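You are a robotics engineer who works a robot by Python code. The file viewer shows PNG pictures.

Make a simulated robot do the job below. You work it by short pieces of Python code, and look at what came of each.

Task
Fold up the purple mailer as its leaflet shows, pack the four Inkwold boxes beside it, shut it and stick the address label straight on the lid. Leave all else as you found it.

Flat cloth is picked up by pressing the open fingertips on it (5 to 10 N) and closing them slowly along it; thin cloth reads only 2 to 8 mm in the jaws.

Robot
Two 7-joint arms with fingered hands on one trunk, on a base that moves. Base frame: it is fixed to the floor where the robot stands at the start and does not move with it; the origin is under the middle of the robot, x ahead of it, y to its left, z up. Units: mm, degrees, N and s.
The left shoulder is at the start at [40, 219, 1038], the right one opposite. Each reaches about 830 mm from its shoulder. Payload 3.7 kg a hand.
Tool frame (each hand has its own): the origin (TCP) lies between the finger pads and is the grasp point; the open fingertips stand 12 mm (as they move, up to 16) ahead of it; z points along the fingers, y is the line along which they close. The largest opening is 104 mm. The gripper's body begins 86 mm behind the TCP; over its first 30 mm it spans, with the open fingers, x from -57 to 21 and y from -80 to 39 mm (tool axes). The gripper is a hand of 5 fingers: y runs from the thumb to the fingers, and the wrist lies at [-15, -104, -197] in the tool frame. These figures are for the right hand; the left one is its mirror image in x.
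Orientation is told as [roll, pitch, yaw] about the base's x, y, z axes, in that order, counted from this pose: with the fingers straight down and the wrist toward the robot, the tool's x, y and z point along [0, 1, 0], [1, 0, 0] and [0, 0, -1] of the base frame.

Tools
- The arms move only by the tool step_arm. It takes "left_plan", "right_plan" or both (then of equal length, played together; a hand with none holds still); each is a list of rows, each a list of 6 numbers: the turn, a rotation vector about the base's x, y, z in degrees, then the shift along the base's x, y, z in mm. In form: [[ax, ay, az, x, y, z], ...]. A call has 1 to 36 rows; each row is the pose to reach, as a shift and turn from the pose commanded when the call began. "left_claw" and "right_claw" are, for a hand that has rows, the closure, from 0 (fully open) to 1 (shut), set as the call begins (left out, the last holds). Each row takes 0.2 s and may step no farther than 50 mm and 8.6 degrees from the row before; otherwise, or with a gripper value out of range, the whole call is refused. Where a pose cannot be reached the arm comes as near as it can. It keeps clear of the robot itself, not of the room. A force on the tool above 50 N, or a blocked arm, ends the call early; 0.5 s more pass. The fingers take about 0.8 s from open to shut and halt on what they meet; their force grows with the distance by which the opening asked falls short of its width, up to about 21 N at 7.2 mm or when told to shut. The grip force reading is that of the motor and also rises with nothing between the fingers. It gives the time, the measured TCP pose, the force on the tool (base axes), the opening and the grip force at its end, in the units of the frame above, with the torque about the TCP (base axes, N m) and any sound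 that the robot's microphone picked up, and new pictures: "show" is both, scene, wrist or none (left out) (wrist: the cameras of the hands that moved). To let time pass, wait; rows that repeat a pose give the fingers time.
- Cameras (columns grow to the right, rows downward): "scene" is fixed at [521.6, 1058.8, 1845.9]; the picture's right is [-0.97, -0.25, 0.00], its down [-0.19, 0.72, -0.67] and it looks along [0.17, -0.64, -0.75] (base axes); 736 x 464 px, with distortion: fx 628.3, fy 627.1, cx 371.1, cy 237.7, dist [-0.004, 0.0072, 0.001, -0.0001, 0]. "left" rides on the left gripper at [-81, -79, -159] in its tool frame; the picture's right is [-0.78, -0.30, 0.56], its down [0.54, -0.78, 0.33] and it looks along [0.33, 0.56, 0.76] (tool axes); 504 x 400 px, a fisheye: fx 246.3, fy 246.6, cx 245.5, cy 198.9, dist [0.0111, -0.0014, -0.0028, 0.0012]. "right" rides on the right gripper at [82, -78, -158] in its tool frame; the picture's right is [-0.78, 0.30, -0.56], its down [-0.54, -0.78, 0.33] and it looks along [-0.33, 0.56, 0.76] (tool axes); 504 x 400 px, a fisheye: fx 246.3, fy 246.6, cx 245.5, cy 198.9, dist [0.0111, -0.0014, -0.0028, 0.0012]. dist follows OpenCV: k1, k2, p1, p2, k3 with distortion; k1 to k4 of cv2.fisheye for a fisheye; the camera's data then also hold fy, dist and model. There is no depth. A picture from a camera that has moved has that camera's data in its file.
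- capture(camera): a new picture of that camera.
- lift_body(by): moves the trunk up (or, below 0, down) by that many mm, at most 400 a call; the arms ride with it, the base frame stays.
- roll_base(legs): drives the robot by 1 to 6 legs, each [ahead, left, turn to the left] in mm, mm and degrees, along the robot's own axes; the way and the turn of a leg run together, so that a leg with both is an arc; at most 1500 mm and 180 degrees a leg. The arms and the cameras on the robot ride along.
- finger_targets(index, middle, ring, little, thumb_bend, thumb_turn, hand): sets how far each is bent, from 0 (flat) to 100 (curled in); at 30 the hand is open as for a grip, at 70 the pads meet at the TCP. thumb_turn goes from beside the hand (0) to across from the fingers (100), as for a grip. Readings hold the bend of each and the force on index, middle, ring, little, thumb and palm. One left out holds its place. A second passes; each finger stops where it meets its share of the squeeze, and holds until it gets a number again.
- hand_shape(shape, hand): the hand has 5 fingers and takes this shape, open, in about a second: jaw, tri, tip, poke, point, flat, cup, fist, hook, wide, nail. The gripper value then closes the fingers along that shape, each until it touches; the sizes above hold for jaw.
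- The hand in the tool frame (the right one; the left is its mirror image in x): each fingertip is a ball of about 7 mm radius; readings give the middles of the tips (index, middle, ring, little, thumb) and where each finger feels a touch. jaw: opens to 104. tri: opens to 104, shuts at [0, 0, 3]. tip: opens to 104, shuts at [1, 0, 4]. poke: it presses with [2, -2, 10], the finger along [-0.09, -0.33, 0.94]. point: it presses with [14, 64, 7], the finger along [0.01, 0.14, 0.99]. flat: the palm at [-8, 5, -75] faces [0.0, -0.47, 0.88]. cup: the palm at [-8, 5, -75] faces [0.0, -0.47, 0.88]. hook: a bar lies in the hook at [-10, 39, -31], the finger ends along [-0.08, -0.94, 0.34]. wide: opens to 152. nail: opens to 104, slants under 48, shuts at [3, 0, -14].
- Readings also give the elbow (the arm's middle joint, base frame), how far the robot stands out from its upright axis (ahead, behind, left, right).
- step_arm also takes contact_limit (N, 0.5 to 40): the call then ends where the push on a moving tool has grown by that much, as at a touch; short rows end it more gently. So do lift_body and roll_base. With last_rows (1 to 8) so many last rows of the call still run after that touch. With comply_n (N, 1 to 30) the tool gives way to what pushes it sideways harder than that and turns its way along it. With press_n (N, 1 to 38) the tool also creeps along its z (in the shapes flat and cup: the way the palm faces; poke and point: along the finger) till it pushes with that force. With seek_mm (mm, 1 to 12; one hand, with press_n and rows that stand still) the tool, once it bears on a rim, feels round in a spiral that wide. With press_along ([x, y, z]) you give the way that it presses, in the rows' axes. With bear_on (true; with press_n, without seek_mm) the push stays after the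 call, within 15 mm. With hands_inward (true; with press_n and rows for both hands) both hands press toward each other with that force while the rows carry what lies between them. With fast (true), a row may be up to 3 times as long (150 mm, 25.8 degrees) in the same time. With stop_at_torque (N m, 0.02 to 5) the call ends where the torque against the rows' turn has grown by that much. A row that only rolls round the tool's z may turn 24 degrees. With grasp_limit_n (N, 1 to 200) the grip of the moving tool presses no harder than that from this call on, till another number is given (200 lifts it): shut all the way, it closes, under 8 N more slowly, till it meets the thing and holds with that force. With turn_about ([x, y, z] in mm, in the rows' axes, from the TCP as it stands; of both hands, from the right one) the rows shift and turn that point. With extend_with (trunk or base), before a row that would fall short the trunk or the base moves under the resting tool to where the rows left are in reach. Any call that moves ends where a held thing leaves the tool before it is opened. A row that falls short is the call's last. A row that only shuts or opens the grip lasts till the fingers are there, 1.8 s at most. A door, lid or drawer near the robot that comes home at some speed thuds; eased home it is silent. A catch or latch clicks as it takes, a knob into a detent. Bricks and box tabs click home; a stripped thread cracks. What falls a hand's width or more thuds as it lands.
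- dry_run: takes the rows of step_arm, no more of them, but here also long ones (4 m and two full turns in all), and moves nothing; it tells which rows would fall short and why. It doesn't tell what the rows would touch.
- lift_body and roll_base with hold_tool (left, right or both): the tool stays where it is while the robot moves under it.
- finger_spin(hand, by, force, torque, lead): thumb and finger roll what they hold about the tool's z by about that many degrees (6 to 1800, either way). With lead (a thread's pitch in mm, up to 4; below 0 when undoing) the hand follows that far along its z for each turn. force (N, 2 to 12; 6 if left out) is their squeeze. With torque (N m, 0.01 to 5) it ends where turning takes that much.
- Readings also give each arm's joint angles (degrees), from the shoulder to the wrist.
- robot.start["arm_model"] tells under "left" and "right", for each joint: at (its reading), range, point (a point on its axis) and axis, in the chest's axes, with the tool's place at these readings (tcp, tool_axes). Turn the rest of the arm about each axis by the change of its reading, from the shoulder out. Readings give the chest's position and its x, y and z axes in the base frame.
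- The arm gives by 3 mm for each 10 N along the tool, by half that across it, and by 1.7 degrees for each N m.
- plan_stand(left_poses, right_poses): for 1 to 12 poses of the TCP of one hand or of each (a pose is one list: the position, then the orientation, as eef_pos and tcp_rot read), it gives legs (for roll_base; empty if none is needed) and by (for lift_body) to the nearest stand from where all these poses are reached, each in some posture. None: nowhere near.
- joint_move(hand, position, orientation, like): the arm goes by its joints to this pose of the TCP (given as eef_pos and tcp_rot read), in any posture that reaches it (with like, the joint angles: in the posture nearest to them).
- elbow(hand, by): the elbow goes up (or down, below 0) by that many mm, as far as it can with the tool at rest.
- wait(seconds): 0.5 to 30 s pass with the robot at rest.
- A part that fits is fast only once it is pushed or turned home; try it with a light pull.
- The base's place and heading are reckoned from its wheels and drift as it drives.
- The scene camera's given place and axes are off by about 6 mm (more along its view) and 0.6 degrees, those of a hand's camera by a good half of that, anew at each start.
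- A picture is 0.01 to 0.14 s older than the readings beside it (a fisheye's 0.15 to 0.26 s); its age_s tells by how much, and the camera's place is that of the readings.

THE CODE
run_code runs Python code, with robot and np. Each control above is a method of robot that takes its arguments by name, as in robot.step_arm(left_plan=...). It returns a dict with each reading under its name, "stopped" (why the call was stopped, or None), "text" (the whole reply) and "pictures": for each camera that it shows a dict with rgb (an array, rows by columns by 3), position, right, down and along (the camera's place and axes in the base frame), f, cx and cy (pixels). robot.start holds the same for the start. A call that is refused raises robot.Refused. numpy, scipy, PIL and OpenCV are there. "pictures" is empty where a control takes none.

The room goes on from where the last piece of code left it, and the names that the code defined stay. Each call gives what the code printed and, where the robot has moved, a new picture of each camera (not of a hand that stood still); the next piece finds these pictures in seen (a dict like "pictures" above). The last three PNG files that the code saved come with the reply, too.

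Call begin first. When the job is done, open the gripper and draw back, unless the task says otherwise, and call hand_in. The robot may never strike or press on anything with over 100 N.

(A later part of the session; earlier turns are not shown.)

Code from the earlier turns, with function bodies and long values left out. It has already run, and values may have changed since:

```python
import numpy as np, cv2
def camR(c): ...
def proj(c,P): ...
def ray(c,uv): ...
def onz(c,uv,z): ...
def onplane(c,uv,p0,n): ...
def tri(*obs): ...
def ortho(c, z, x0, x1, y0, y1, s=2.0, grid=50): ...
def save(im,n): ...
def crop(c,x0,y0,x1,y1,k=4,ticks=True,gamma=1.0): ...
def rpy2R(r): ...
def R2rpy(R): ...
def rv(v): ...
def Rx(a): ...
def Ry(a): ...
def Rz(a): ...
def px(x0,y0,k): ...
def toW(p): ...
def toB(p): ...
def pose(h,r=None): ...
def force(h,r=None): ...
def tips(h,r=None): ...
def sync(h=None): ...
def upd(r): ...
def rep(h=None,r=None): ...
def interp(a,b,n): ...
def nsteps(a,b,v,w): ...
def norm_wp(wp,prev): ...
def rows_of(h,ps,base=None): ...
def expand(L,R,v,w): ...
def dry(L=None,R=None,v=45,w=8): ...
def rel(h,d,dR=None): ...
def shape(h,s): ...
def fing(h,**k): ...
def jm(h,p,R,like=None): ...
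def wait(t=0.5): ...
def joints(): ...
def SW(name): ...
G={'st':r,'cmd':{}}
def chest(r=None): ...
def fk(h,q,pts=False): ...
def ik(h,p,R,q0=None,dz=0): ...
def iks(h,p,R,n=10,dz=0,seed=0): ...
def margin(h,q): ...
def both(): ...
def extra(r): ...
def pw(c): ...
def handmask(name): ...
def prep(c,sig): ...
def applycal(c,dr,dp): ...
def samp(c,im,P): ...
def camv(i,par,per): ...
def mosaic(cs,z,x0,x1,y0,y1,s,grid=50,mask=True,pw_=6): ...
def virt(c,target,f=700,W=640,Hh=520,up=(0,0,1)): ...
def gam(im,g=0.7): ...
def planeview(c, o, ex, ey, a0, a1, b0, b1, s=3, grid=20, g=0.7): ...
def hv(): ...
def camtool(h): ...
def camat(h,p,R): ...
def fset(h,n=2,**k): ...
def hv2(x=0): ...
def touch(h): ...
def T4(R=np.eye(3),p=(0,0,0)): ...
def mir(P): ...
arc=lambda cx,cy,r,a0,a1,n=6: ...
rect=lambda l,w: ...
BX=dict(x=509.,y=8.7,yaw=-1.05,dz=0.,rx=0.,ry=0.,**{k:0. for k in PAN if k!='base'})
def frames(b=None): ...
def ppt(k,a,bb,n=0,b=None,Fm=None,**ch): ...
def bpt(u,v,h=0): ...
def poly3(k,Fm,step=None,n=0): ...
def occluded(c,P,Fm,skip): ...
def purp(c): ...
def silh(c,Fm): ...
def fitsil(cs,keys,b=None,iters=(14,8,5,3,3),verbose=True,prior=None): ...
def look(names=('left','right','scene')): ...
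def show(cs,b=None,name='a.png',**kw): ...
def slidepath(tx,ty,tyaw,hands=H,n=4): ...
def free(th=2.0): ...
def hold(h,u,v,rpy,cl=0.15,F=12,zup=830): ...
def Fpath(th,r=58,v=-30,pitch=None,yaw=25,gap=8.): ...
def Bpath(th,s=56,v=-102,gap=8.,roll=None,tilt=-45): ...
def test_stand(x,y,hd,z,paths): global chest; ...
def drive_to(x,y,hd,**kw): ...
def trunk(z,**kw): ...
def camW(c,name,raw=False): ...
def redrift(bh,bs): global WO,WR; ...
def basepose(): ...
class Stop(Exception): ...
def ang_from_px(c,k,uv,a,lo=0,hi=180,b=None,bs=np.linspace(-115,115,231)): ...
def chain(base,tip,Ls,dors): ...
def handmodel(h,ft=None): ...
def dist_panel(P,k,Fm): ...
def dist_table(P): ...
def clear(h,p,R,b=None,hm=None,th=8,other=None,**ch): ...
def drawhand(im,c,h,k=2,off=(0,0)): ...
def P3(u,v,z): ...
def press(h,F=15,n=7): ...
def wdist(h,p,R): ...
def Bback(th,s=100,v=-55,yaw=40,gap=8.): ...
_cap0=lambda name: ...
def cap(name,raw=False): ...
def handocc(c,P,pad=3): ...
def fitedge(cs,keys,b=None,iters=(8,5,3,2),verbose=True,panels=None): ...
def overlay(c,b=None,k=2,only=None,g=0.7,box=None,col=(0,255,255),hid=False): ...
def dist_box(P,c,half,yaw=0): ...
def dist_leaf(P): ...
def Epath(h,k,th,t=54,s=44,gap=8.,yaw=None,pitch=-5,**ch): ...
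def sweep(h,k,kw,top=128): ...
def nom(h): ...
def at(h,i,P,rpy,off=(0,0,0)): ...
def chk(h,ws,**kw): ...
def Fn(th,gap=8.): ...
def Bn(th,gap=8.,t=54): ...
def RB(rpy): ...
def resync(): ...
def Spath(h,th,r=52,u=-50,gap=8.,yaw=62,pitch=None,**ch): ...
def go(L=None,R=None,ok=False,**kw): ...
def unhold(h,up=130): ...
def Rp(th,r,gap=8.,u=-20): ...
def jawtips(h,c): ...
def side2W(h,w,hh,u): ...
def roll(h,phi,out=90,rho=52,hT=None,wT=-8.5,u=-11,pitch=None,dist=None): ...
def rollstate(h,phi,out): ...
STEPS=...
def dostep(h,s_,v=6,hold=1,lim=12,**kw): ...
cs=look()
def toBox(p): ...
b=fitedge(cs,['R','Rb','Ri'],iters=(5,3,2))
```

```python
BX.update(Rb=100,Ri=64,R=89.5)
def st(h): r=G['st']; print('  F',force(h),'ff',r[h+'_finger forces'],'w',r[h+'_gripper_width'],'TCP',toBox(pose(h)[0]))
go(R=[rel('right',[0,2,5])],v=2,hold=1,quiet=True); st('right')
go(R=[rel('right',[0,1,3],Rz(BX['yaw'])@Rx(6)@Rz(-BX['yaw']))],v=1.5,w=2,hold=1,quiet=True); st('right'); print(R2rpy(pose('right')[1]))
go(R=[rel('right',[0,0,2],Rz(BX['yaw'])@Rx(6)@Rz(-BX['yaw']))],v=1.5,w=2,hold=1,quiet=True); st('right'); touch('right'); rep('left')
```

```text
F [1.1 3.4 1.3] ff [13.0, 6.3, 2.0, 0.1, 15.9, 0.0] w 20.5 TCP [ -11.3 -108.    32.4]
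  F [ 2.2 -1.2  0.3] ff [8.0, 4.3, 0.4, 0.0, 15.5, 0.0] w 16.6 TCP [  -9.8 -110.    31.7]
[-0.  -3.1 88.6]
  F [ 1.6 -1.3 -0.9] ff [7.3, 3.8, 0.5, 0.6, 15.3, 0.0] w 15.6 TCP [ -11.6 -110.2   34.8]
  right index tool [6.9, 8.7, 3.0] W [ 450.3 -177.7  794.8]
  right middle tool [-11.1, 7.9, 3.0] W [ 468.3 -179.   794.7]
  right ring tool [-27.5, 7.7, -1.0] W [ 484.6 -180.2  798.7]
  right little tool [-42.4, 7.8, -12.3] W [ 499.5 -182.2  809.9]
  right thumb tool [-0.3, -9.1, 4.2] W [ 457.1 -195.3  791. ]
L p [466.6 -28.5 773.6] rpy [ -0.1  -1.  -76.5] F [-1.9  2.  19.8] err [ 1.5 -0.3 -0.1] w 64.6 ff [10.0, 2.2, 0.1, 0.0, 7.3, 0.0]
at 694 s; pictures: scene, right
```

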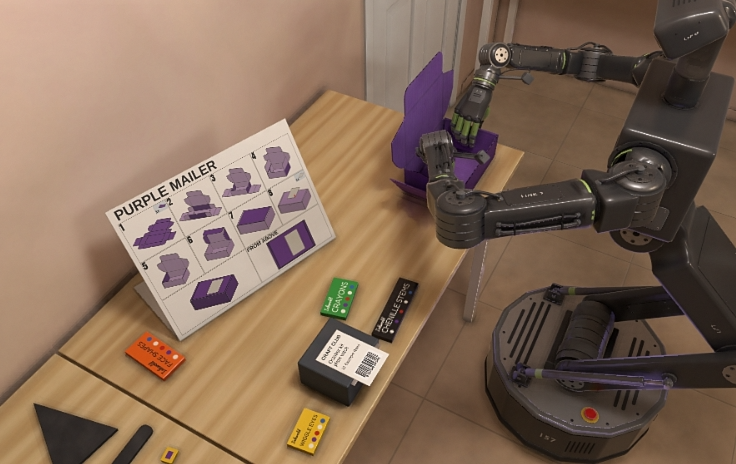

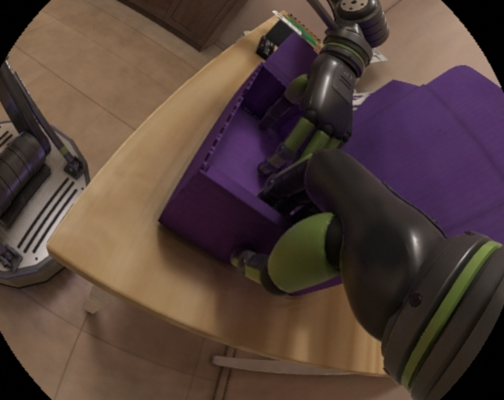

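```python
RX=lambda a: Rz(BX['yaw'])@Rx(a)@Rz(-BX['yaw'])
go(R=[rel('right',[0,-1,0],RX(3))],v=1.5,w=1.5,hold=3,quiet=True,rc=1.0); st('right')
go(R=[rel('right',[0,0,1],RX(4))],v=1.5,w=2,hold=2,quiet=True); st('right'); touch('right')
cs=look(); save(crop(cs[0],130,10,330,190,5,gamma=.6),'a.png')
```

```text
F [ 0.1 -2.5 -1.3] ff [7.1, 3.6, 0.3, 0.9, 15.3, 0.0] w 15.7 TCP [ -11.3 -111.3   34.7]
  F [-0.7 -2.9 -0.3] ff [7.4, 4.2, 0.3, 2.1, 17.1, 0.1] w 12.5 TCP [ -11.4 -110.3   36. ]
  right index tool [5.1, 5.7, 2.3] W [ 452.2 -180.9  797. ]
  right middle tool [-11.7, 6.8, 2.0] W [ 469.1 -180.3  797.7]
  right little tool [-43.5, 7.5, -12.9] W [ 500.7 -184.5  812.2]
  right thumb tool [-0.5, -9.2, 3.9] W [ 457.5 -194.9  791.4]
at 696 s; pictures: scene, right, a.png
```

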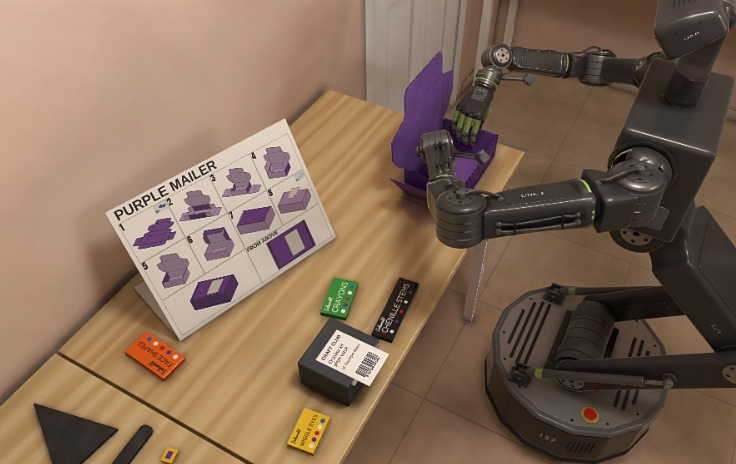

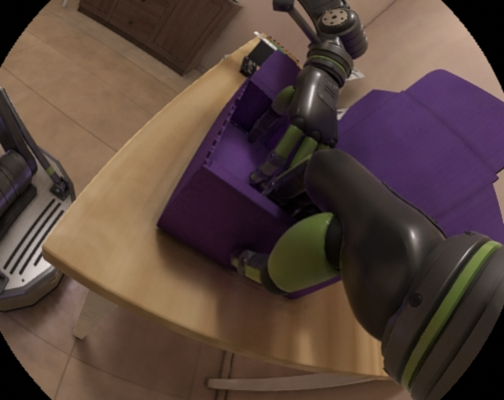

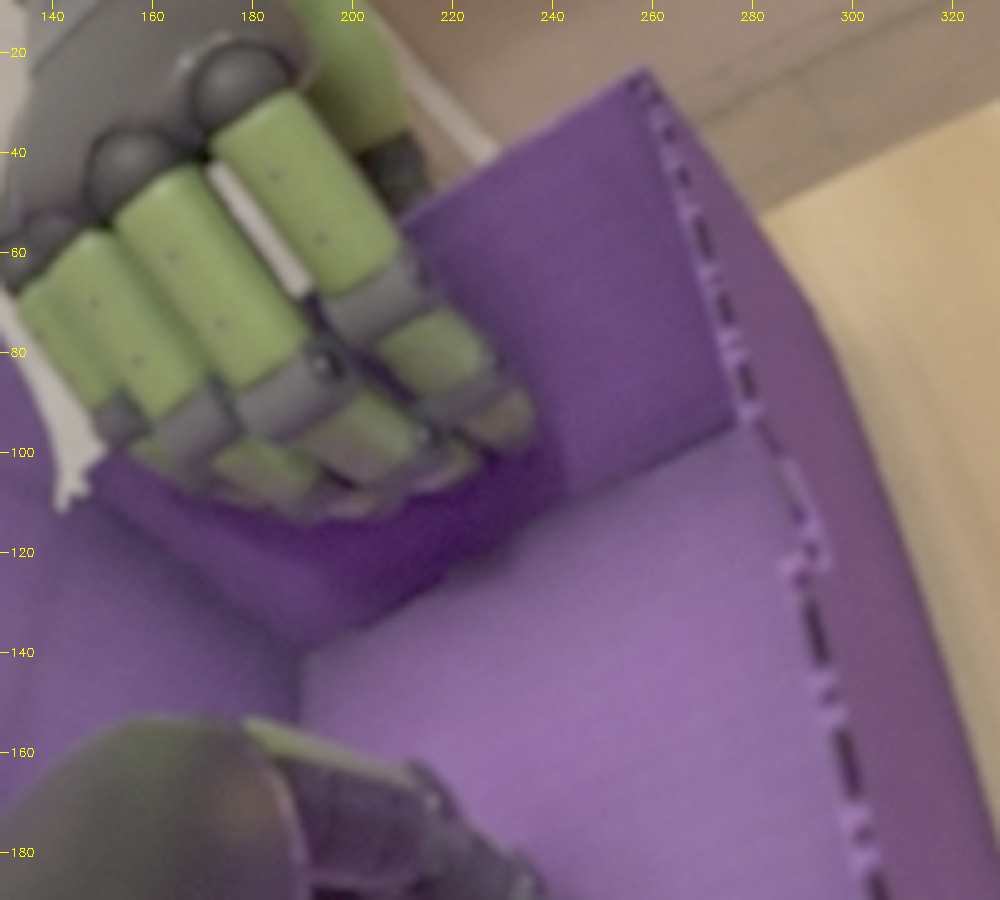

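```python
for i in range(3):
    go(R=[rel('right',[0,-2,0.7])],v=1.5,hold=2,quiet=True); st('right')
touch('right'); rep('left')
cs=look(); save(crop(cs[0],130,10,330,190,5,gamma=.6),'a.png')
```

```text
F [ 0.7 -0.5 -0.6] ff [6.9, 3.2, 0.6, 4.3, 15.4, 0.1] w 9.6 TCP [ -12.1 -111.9   35.8]
  F [-0.5  3.4 -1.5] ff [8.1, 4.5, 0.6, 5.2, 15.5, 0.1] w 8.5 TCP [ -11.6 -113.    35.3]
  F [ 0.4  4.  -1.8] ff [7.3, 5.0, 0.8, 5.4, 14.9, 0.0] w 7.3 TCP [ -11.2 -115.9   38.4]
  right index tool [6.2, 3.5, 1.9] W [ 451.1 -188.7  799.2]
  right middle tool [-10.9, 4.4, 1.8] W [ 468.2 -188.2  799.6]
  right ring tool [-26.8, 5.4, -3.4] W [ 484.1 -189.   804.8]
  right little tool [-42.4, 8.1, -12.4] W [ 499.8 -189.2  814.2]
  right thumb tool [-0.1, -5.9, 3.9] W [ 457.3 -197.4  794.7]
L p [467.5 -30.1 774.4] rpy [  0.   -1.2 -76.5] F [-1.8 -0.4 19.4] err [ 2.4 -1.9  0.7] w 65.0 ff [9.1, 2.9, 0.0, 0.0, 7.2, 0.0]
at 700 s; pictures: scene, right, a.png
```

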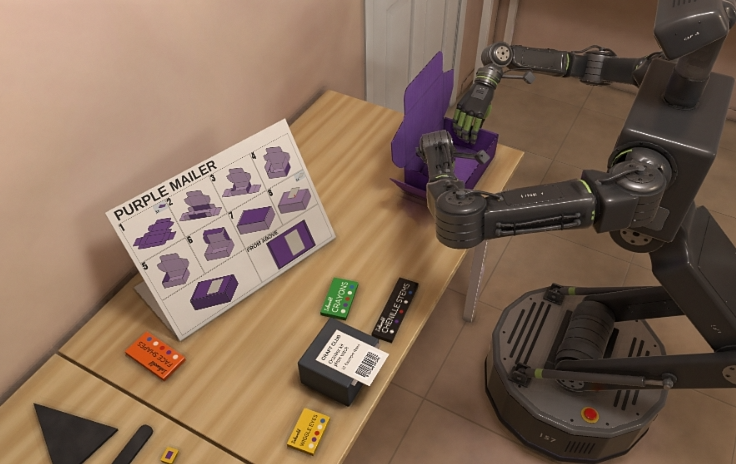

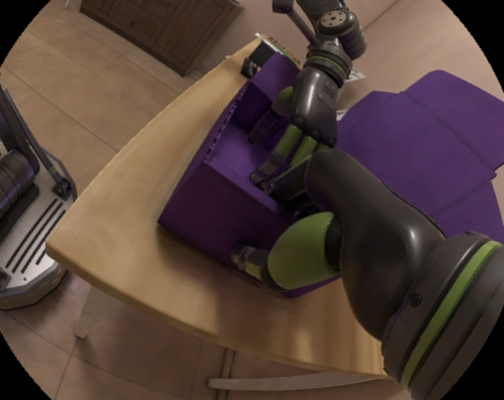

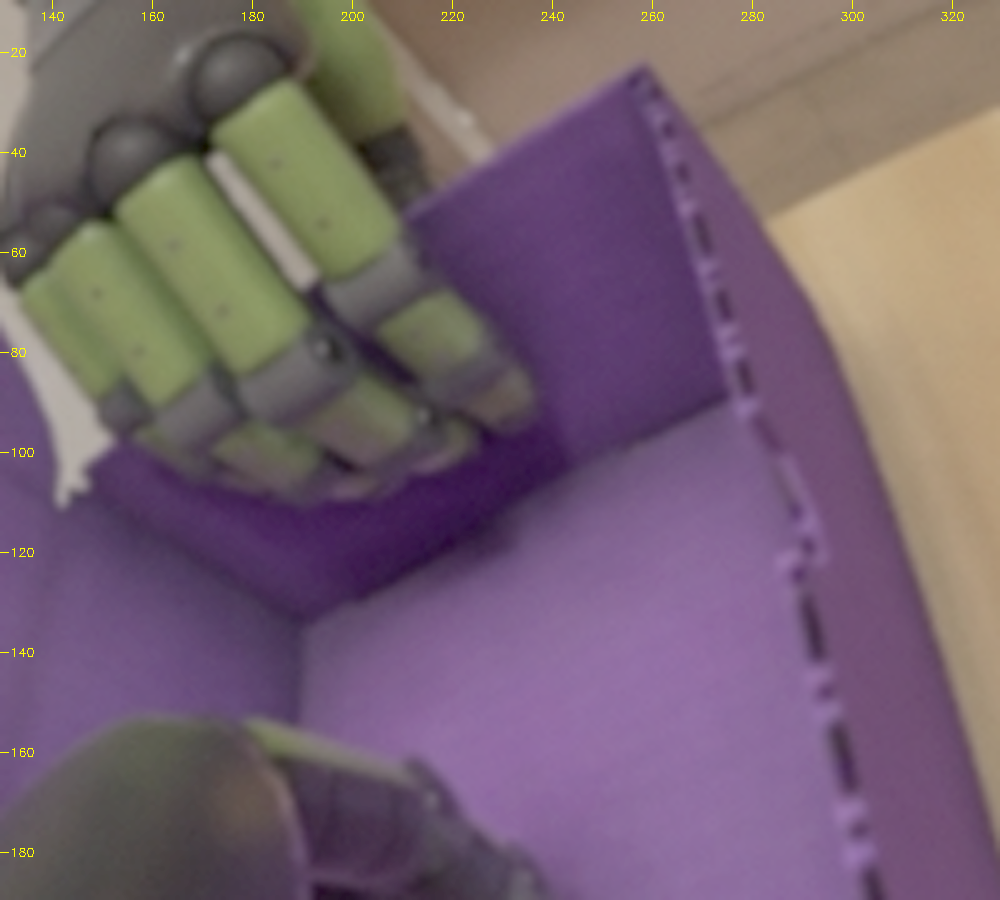

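```python
import inspect
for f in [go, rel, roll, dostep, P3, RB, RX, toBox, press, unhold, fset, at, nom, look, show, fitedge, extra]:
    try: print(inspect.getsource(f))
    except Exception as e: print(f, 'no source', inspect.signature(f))
print(BX); print(STEPS)
cs=look()
st()
```

```text
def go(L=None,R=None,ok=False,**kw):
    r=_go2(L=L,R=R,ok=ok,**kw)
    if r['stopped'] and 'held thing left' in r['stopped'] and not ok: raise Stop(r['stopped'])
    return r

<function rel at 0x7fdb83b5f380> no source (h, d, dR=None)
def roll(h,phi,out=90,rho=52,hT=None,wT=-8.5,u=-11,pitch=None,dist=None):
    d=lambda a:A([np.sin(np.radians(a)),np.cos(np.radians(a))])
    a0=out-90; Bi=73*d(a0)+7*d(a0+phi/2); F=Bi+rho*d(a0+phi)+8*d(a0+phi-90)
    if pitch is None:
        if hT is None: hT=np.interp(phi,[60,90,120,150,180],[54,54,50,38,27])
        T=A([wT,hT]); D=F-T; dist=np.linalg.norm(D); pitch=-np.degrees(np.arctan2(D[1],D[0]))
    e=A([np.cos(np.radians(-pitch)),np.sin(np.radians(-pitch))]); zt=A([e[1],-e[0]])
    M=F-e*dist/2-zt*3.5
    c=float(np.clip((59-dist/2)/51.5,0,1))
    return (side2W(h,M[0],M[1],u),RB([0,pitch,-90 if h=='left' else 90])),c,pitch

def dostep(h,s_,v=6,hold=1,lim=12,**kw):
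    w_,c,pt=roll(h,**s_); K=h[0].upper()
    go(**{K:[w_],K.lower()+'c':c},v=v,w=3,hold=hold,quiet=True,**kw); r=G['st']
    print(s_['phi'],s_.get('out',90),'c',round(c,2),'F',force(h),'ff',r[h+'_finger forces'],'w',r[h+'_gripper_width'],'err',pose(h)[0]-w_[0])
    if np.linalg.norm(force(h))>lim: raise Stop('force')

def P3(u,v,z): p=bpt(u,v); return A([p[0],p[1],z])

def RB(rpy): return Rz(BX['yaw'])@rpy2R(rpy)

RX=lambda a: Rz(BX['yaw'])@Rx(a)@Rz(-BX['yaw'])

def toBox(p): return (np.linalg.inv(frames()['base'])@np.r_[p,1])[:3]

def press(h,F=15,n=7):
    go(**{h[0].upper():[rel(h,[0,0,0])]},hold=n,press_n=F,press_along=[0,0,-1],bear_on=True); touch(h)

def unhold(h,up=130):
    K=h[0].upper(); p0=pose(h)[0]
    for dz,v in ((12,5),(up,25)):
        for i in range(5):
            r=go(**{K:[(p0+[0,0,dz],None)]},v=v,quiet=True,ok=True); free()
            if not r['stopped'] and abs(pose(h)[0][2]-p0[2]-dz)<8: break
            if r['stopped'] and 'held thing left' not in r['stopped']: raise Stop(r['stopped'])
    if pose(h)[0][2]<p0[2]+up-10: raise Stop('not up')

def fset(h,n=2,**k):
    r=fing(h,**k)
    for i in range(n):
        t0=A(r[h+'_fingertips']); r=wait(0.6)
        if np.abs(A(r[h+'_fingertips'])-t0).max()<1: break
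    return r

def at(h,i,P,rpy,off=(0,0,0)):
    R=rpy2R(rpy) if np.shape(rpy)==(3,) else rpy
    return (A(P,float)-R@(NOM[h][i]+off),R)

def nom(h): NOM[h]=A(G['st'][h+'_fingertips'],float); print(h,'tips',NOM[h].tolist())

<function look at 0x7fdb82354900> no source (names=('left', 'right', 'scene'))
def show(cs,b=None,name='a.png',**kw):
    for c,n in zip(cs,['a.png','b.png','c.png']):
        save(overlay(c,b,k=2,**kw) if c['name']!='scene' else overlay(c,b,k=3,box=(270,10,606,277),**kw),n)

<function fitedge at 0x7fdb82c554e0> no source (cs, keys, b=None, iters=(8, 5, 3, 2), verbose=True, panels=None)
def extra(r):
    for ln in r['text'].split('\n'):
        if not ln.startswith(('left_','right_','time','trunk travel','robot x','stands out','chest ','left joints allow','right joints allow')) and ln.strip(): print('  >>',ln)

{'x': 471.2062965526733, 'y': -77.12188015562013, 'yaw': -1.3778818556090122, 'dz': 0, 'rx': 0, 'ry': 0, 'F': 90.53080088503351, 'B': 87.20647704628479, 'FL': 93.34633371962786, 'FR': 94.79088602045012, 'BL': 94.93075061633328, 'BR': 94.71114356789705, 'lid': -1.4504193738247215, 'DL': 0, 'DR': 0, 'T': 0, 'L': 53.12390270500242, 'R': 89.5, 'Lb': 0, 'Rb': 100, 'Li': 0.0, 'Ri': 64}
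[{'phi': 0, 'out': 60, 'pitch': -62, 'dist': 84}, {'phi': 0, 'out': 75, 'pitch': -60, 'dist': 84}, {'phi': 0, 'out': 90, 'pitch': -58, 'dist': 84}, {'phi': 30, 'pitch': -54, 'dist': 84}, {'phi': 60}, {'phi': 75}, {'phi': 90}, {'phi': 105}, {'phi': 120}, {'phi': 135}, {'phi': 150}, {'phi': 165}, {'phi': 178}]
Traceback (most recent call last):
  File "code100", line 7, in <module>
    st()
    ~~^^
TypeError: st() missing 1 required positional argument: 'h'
at 700 s; pictures: none, as the robot has not moved
```

```python
for h in ('left','right'):
    print(h,pose(h)[0],toBox(pose(h)[0]),force(h)); touch(h)
    print([toBox(t).round(1).tolist() for t in tips(h)])
print(G['st']['text'])
show(cs)
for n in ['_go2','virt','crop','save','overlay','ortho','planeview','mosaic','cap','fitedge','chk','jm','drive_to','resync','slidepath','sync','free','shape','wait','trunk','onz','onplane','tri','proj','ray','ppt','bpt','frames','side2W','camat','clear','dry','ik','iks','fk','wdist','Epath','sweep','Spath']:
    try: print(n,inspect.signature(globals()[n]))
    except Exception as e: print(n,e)
```

```text
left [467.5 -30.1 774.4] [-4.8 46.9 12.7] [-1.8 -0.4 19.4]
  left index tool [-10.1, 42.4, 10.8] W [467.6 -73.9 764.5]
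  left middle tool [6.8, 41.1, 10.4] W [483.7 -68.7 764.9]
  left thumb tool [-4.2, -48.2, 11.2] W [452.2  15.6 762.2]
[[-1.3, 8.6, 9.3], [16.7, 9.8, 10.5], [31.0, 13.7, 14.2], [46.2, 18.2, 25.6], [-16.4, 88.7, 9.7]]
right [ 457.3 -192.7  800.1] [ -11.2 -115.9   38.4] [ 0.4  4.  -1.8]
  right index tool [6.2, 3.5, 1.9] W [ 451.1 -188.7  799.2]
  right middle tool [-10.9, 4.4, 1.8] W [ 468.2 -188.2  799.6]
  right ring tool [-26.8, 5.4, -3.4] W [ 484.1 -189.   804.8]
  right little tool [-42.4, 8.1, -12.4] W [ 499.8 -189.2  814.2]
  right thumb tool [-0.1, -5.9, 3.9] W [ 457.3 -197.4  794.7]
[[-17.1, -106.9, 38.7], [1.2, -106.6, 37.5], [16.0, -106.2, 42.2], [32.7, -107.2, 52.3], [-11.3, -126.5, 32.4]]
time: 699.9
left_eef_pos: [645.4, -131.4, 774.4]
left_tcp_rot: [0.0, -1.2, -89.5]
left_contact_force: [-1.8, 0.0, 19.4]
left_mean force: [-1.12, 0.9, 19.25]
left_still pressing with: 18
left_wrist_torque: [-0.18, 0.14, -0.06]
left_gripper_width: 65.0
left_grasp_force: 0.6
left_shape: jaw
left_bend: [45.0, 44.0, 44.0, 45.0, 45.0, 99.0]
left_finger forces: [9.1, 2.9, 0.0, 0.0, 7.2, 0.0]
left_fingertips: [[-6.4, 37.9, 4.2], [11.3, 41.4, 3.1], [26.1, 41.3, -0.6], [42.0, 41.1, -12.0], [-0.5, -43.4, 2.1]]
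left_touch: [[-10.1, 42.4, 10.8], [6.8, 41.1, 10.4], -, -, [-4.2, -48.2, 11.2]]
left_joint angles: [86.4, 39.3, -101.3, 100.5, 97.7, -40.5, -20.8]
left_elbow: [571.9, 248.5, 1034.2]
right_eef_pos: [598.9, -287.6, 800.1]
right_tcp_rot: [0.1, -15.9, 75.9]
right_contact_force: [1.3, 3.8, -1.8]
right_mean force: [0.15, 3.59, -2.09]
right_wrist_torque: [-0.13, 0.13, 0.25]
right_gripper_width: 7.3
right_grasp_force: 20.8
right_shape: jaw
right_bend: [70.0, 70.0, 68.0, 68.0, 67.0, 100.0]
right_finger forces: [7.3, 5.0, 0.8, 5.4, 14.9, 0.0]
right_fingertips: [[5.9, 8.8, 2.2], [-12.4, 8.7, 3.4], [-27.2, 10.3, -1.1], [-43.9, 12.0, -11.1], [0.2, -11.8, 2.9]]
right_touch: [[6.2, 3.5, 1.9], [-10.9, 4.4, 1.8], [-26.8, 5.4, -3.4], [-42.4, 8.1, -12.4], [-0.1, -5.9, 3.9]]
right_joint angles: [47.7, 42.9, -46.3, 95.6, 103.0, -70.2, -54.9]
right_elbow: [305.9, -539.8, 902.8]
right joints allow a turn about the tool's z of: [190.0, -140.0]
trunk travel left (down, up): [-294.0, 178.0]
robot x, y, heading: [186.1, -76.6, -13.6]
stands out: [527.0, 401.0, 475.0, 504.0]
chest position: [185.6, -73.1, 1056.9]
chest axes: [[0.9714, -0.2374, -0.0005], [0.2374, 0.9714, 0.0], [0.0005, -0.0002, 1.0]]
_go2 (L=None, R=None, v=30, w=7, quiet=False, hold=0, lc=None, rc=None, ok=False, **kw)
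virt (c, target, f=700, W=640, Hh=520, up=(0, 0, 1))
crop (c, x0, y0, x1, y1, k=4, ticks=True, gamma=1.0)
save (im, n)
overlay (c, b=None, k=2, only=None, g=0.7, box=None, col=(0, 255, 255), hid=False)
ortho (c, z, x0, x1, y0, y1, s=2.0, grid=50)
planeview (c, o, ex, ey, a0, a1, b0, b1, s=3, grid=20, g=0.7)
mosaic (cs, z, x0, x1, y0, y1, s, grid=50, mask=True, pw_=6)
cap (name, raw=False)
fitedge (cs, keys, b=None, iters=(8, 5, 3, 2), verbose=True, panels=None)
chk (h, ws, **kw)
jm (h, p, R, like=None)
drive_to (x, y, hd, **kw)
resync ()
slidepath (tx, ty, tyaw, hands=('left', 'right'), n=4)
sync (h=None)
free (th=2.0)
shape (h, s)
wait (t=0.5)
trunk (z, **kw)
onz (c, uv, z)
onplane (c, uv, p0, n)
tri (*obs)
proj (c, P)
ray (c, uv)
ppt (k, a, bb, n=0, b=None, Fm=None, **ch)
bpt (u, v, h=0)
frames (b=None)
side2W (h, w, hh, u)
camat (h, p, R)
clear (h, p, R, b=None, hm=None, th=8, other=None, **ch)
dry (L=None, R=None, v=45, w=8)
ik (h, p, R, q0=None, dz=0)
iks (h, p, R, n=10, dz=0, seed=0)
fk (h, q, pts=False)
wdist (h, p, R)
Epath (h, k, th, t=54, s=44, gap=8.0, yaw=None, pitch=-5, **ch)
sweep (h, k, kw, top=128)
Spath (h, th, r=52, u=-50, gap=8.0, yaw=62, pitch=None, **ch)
at 700 s; pictures: a.png, b.png, c.png
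```

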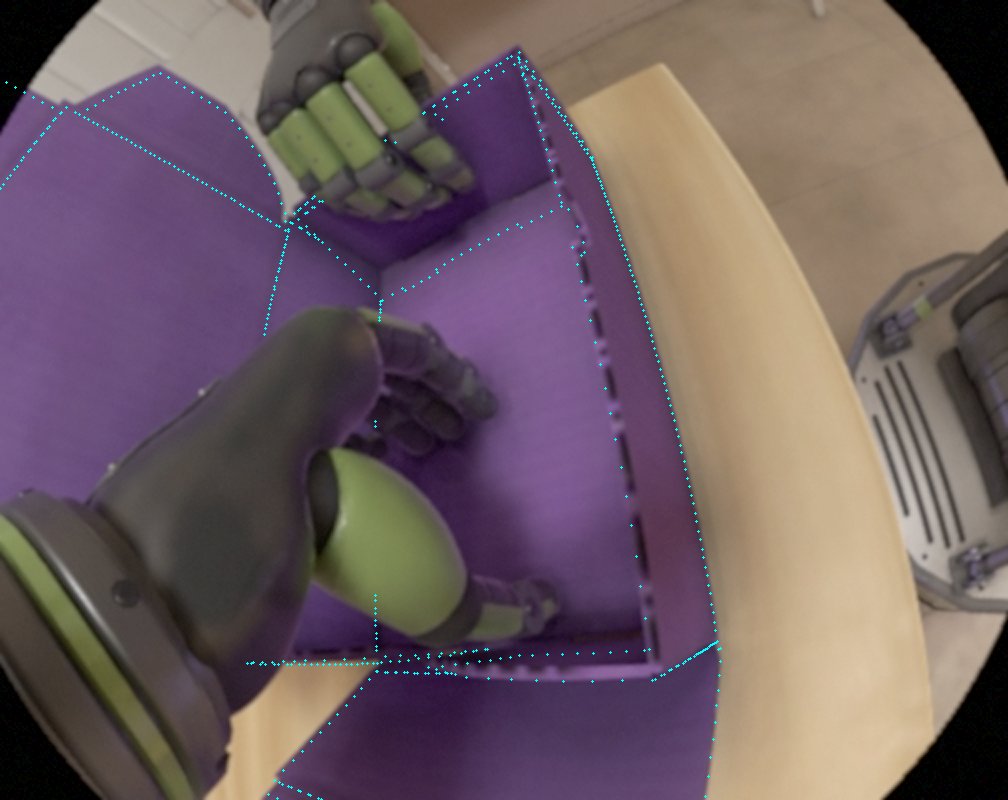

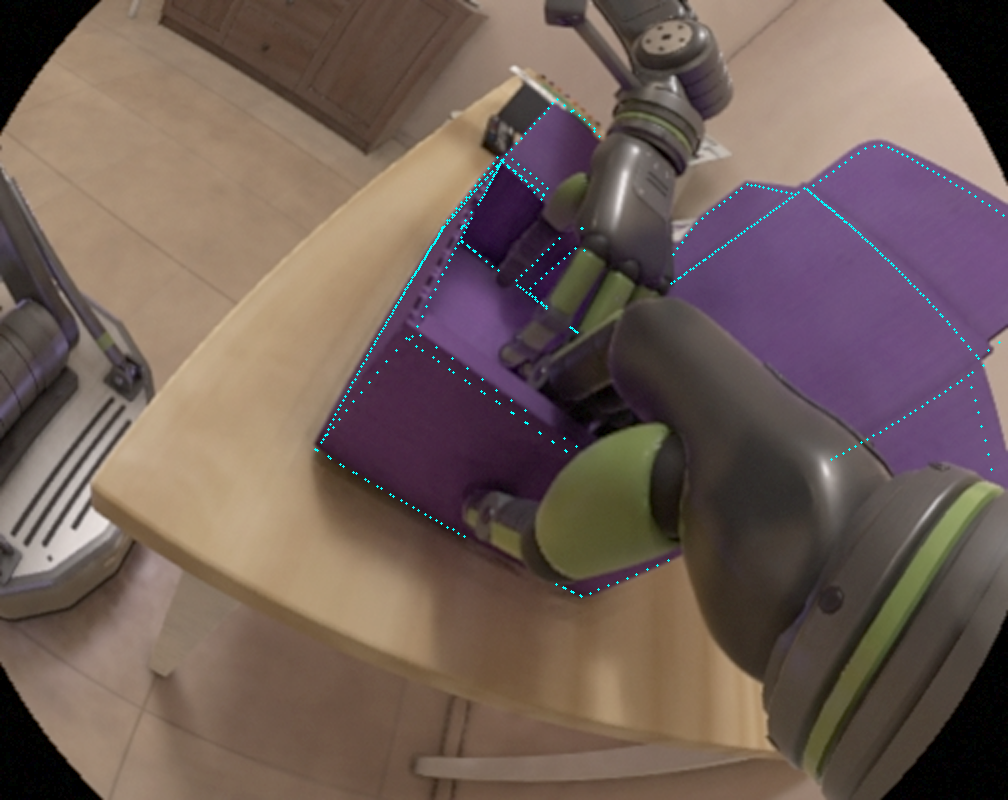

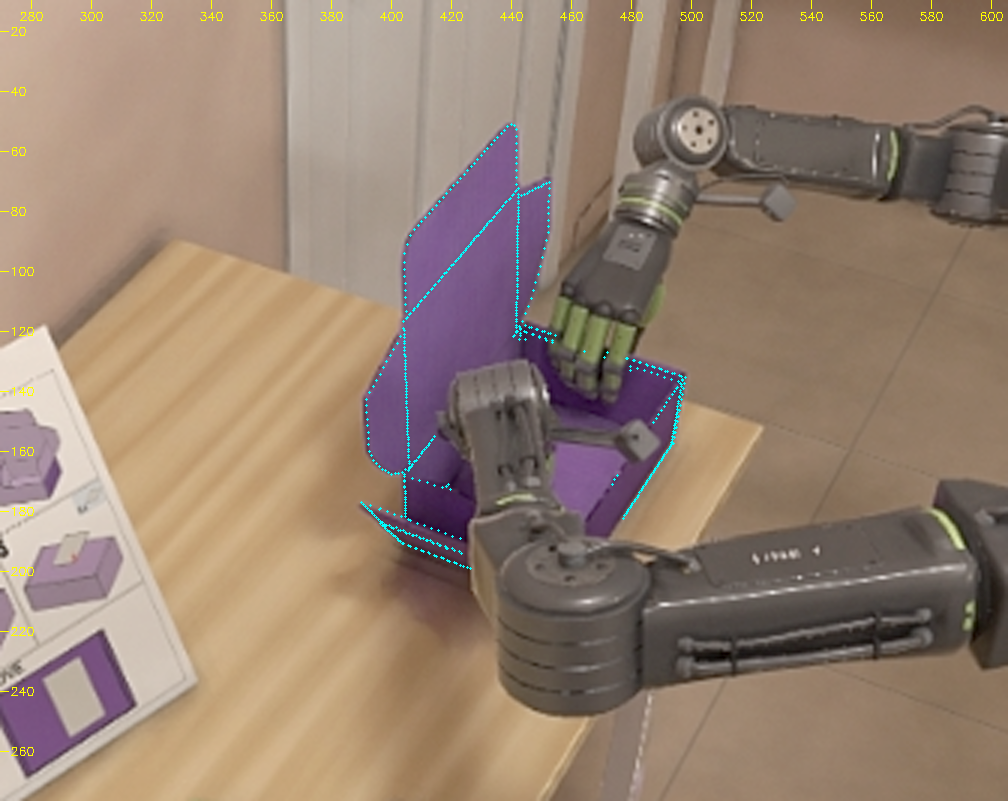

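```python
BX.update(R=90,Rb=90,Ri=90)
c=cs[0]
v=virt(c,bpt(-10,-110,15),f=1100,W=900,Hh=640)
save(crop(v,0,0,900,640,k=1,ticks=False,gamma=0.55),'a.png')
save(overlay(v,k=1,g=0.55),'b.png')
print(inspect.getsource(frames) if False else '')
```

```text
at 700 s; pictures: a.png, b.png
```

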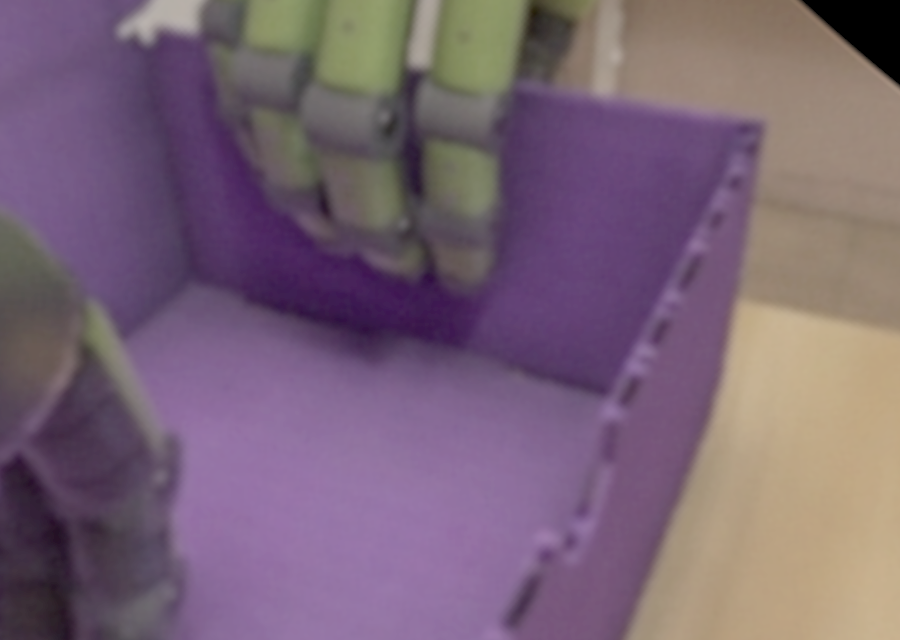

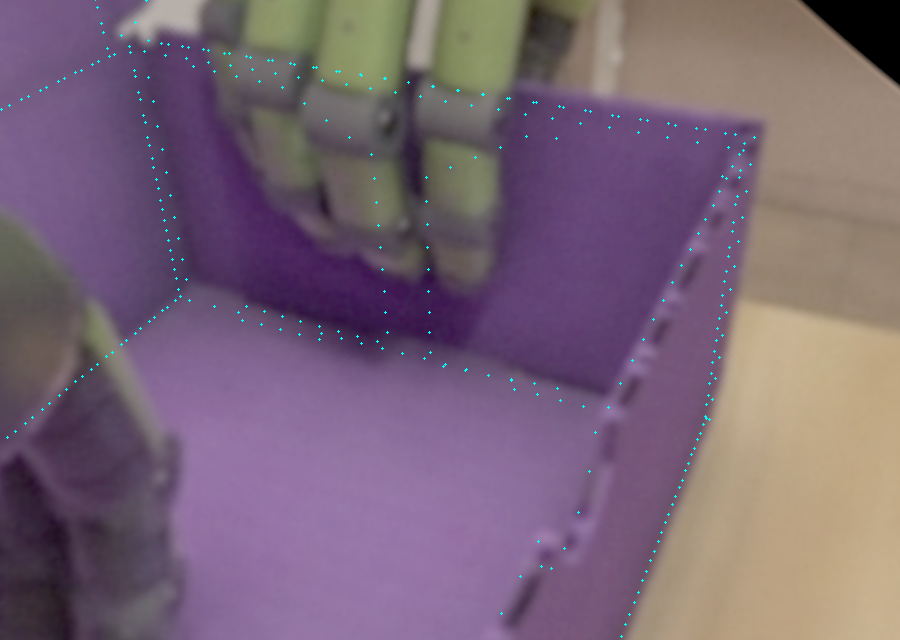

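```python
for i in range(6):
    f=force('right')
    dy=0.5 if f[1]>2 else 0
    r=go(R=[rel('right',[0,dy,-0.8])],v=4,hold=1,quiet=True)
    print(i,toBox(pose('right')[0]).round(1),force('right'),r['right_gripper_width'],r['right_finger forces'])
    if force('right')[2]>6: break
cs=look(('left','right'))
v=virt(cs[0],bpt(-10,-110,15),f=1100,W=900,Hh=640)
save(crop(v,0,0,900,640,k=1,ticks=False,gamma=0.55),'a.png')
save(overlay(v,k=1,g=0.55),'b.png')
```

```text
0 [ -11.5 -116.    38.2] [-1.   3.4 -1.9] 7.2 [7.4, 4.8, 1.1, 5.3, 14.8, 0.0]
1 [ -12.2 -114.2   36.5] [-1.1  2.5 -1.1] 7.0 [7.3, 4.5, 1.7, 5.1, 15.6, 0.0]
2 [ -10.3 -114.    36.1] [-1.2  1.2  0.2] 7.0 [7.3, 4.1, 1.5, 5.1, 16.6, 0.0]
3 [ -10.8 -115.3   34.5] [-1.3  3.2  0.7] 7.0 [7.1, 4.1, 1.7, 6.0, 16.6, 0.0]
4 [ -10.9 -115.1   34. ] [-0.8  1.4 -0.2] 7.0 [7.1, 3.9, 1.9, 6.4, 17.7, 0.0]
5 [ -10.8 -114.7   34.4] [-0.  -1.7 -0.5] 6.9 [6.6, 3.2, 1.6, 6.0, 19.3, 0.0]
at 704 s; pictures: scene, right, a.png, b.png
```

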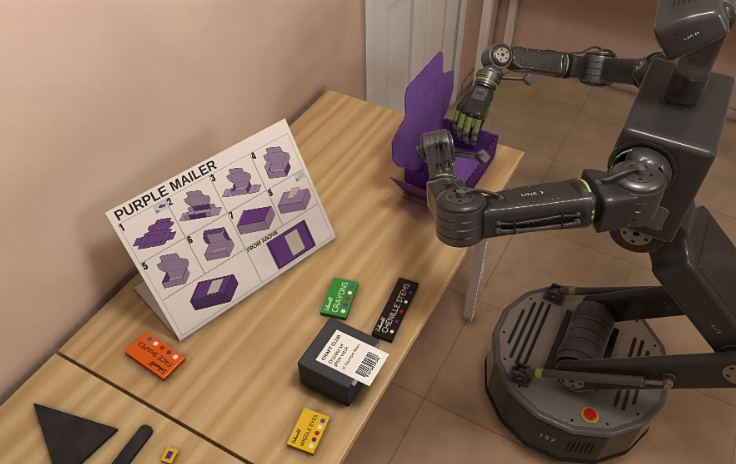

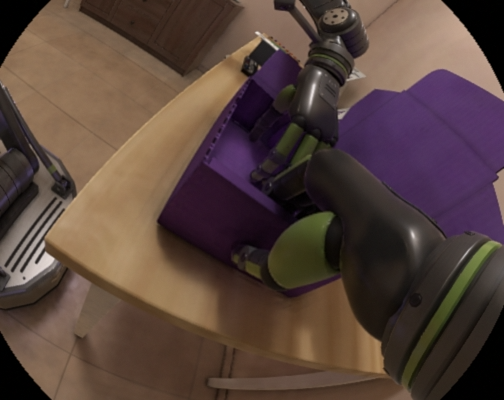

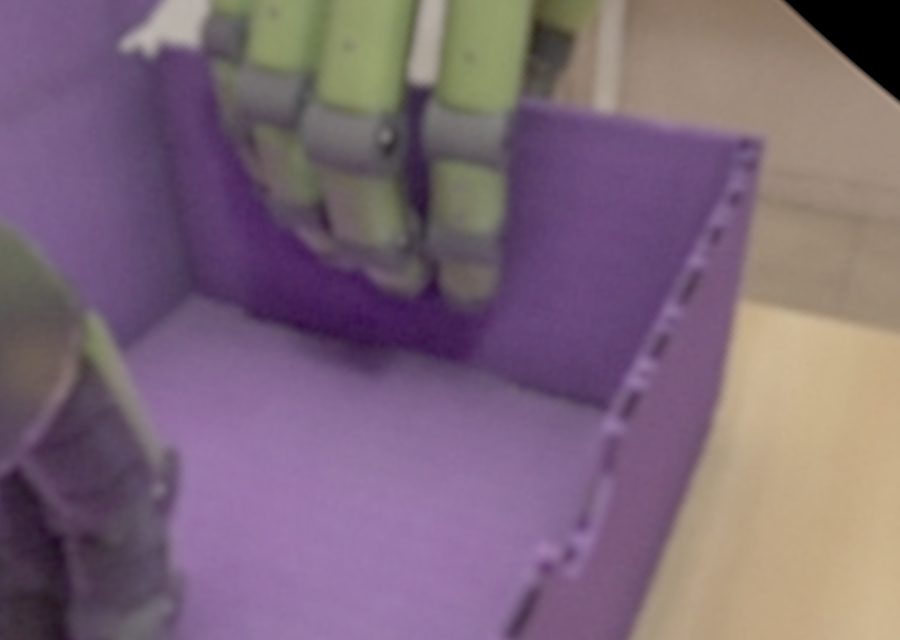

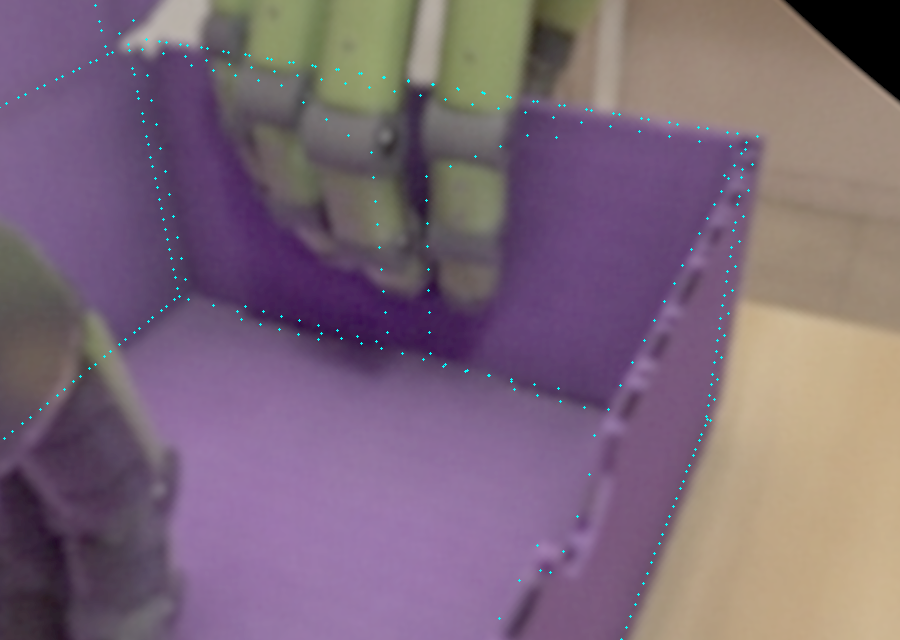

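```python
for i in range(8):
    f=force('right')
    dy=0.4 if f[1]>2 else (-0.4 if f[1]<-2 else 0)
    r=go(R=[rel('right',[0,dy,-0.8])],v=4,hold=1,quiet=True)
    print(i,toBox(pose('right')[0]).round(1),force('right'),r['right_gripper_width'],r['right_finger forces'])
    if force('right')[2]>7: break
cs=look(('left','right'))
v=virt(cs[0],bpt(-10,-110,15),f=1100,W=900,Hh=640)
save(crop(v,0,0,900,640,k=1,ticks=False,gamma=0.55),'a.png')
save(overlay(v,k=1,g=0.55),'b.png')
```

```text
0 [ -10.8 -114.7   34.2] [ 0.4 -2.3  0.1] 6.9 [6.8, 3.4, 1.8, 5.9, 19.7, 0.1]
1 [ -10.9 -114.7   34.1] [ 0.3 -0.8  0. ] 6.9 [6.7, 3.3, 2.9, 5.7, 19.8, 0.0]
2 [ -10.9 -114.7   34.1] [ 0.6 -2.   1.3] 6.9 [6.9, 3.3, 2.9, 5.7, 19.9, 0.1]
3 [ -11.  -114.7   33.9] [ 1.1 -2.1  2.8] 6.9 [6.9, 3.2, 3.0, 5.8, 20.4, 0.1]
4 [ -11.7 -113.6   32.9] [ 1.2 -1.4  4.6] 6.9 [6.9, 3.4, 3.0, 5.8, 20.5, 0.1]
5 [ -11.6 -113.6   32.8] [0.7 0.1 4.3] 7.0 [7.1, 3.5, 2.9, 5.3, 19.1, 0.1]
6 [ -11.7 -113.5   32.7] [ 1.4 -1.5  6.2] 7.0 [6.9, 3.3, 3.0, 5.4, 20.1, 0.0]
7 [ -11.5 -113.6   32.7] [-0.8 -1.1  5.7] 7.3 [7.3, 3.6, 2.9, 5.0, 19.4, 0.1]
at 708 s; pictures: scene, a.png, b.png
```

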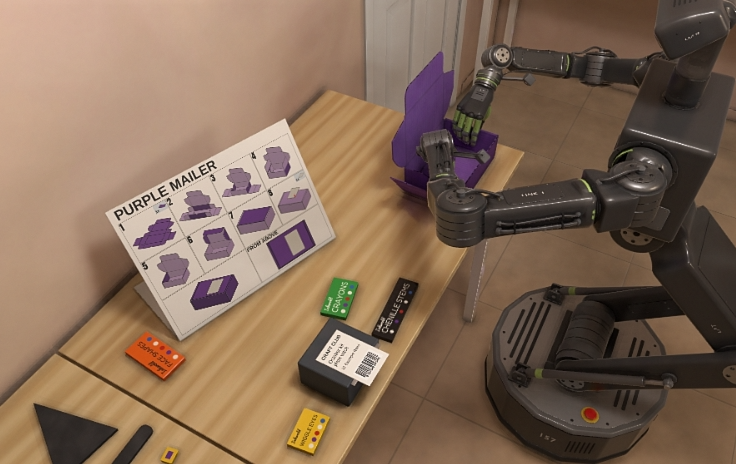

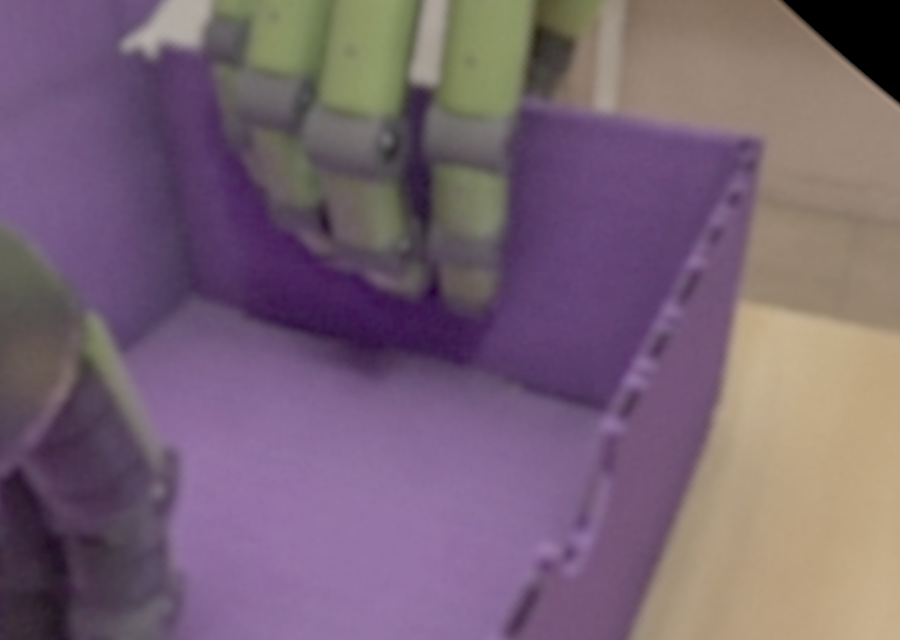

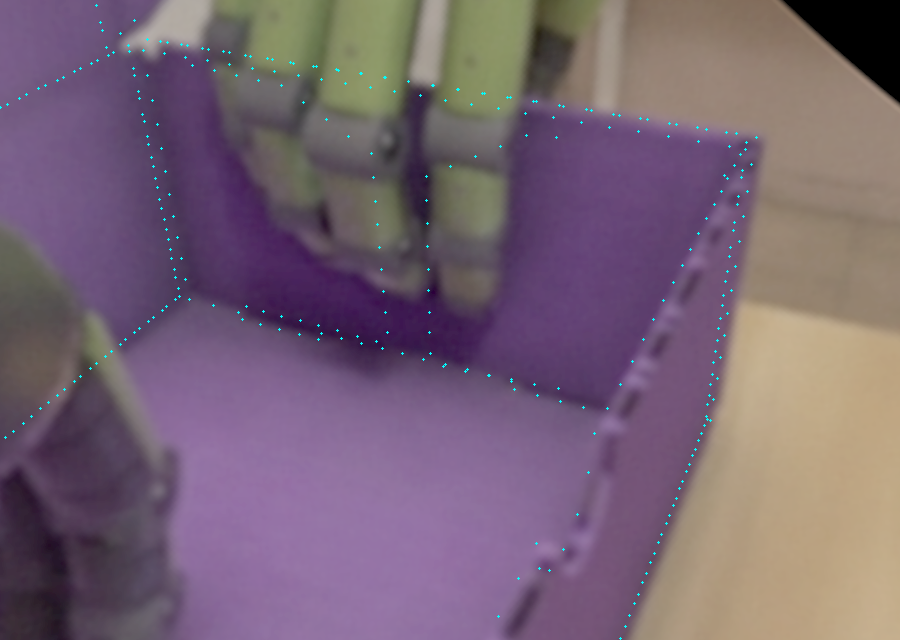

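```python
LOG=[]
def upd(r):
    G['st']=r; LOG.append(r['text'])
    for ln in r['text'].split('\n'):
        if any(k in ln.lower() for k in ('click','sound','thud','heard','crack','micro')): print('  !!',ln)
    return r
# shear: fingers down, thumb up
for i in range(3):
    p,R=G['cmd']['right']
    r=go(R=[(p,RX(-3)@R)],v=4,w=2,hold=1,quiet=True)
    print(i,toBox(pose('right')[0]).round(1),force('right'),r['right_gripper_width'],r['right_finger forces'])
cs=look(('left','right'))
v=virt(cs[0],bpt(-10,-110,15),f=1100,W=900,Hh=640)
save(crop(v,0,0,900,640,k=1,ticks=False,gamma=0.55),'a.png')
```

```text
0 [ -11.6 -113.5   32.5] [ 1.4 -0.9  6.9] 7.3 [7.2, 3.5, 2.6, 3.2, 17.8, 0.1]
  !! heard: click, click
  >> heard: click, click
1 [ -11.4 -113.4   32.4] [ 0.4 -0.6  4.6] 7.3 [7.7, 3.6, 2.3, 2.4, 16.7, 0.1]
2 [ -10.6 -114.5   31.9] [ 0.1 -0.1  7.1] 7.4 [7.9, 3.9, 2.2, 1.9, 16.3, 0.0]
at 711 s; pictures: scene, right, a.png
```

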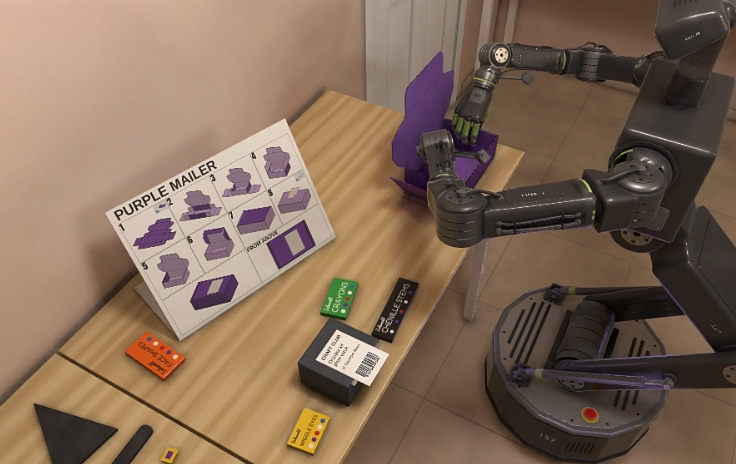

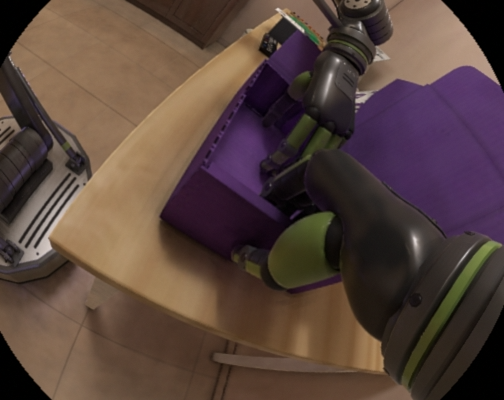

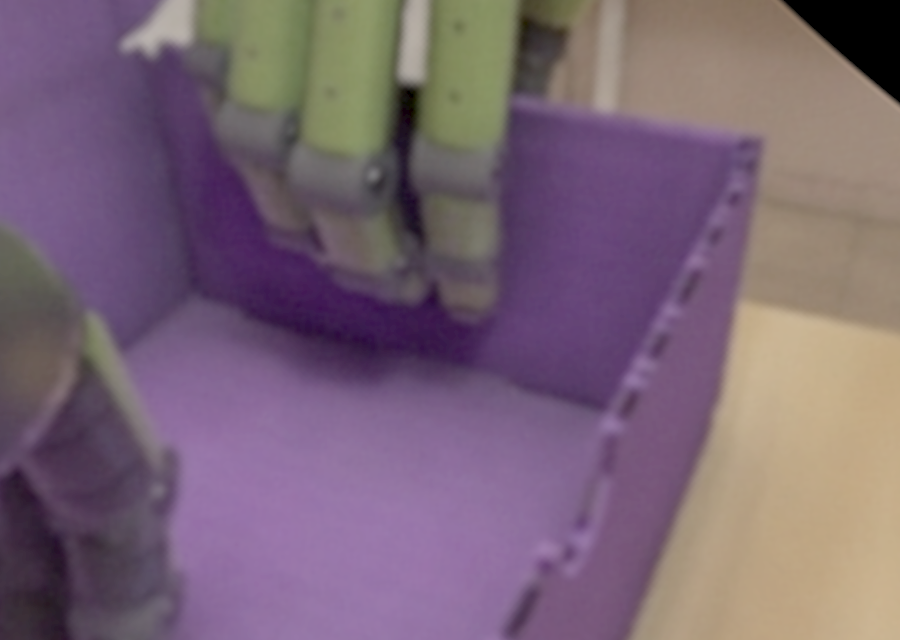

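```python
go(R=[rel('right',[0,0,2.5])],v=4,hold=1,quiet=True); print(force('right'))
r=go(R=[rel('right',[0,0,0])],rc=0.62,hold=5,ok=True); touch('right')
sync('right')
p,R=pose('right')
r=go(R=[(p+[0,-3,25],None)],v=8,ok=True,quiet=True); print(force('right'),r['stopped'])
r=go(R=[(p+[0,-12,90],None)],v=20,ok=True); 
cs=look()
v=virt(cs[0],bpt(-10,-110,15),f=1100,W=900,Hh=640)
save(crop(v,0,0,900,640,k=1,ticks=False,gamma=0.55),'a.png')
save(overlay(cs[1],k=2),'b.png')
```

```text
[-0.  -0.4  2.9]
  !! heard: click, click
  >> heard: click, click
R p [ 457.2 -191.2  791.8] rpy [-0.2 -7.1 88.7] F [0.1 0.7 0.1] err [-0.2  1.7  0.8] w 39.7 ff [0.1, 0.1, 0.0, 0.0, 0.0, 0.0]
right no touch
[ 0.3 -0.2  0.6] None
R p [ 459.1 -204.3  880.2] rpy [-0.2 -7.2 88.7] F [-0.7 -0.6  0. ] err [ 1.9 -1.1 -1.6] w 39.7 ff [0.0, 0.0, 0.0, 0.0, 0.1, 0.1]
at 716 s; pictures: scene, right, a.png, b.png
```

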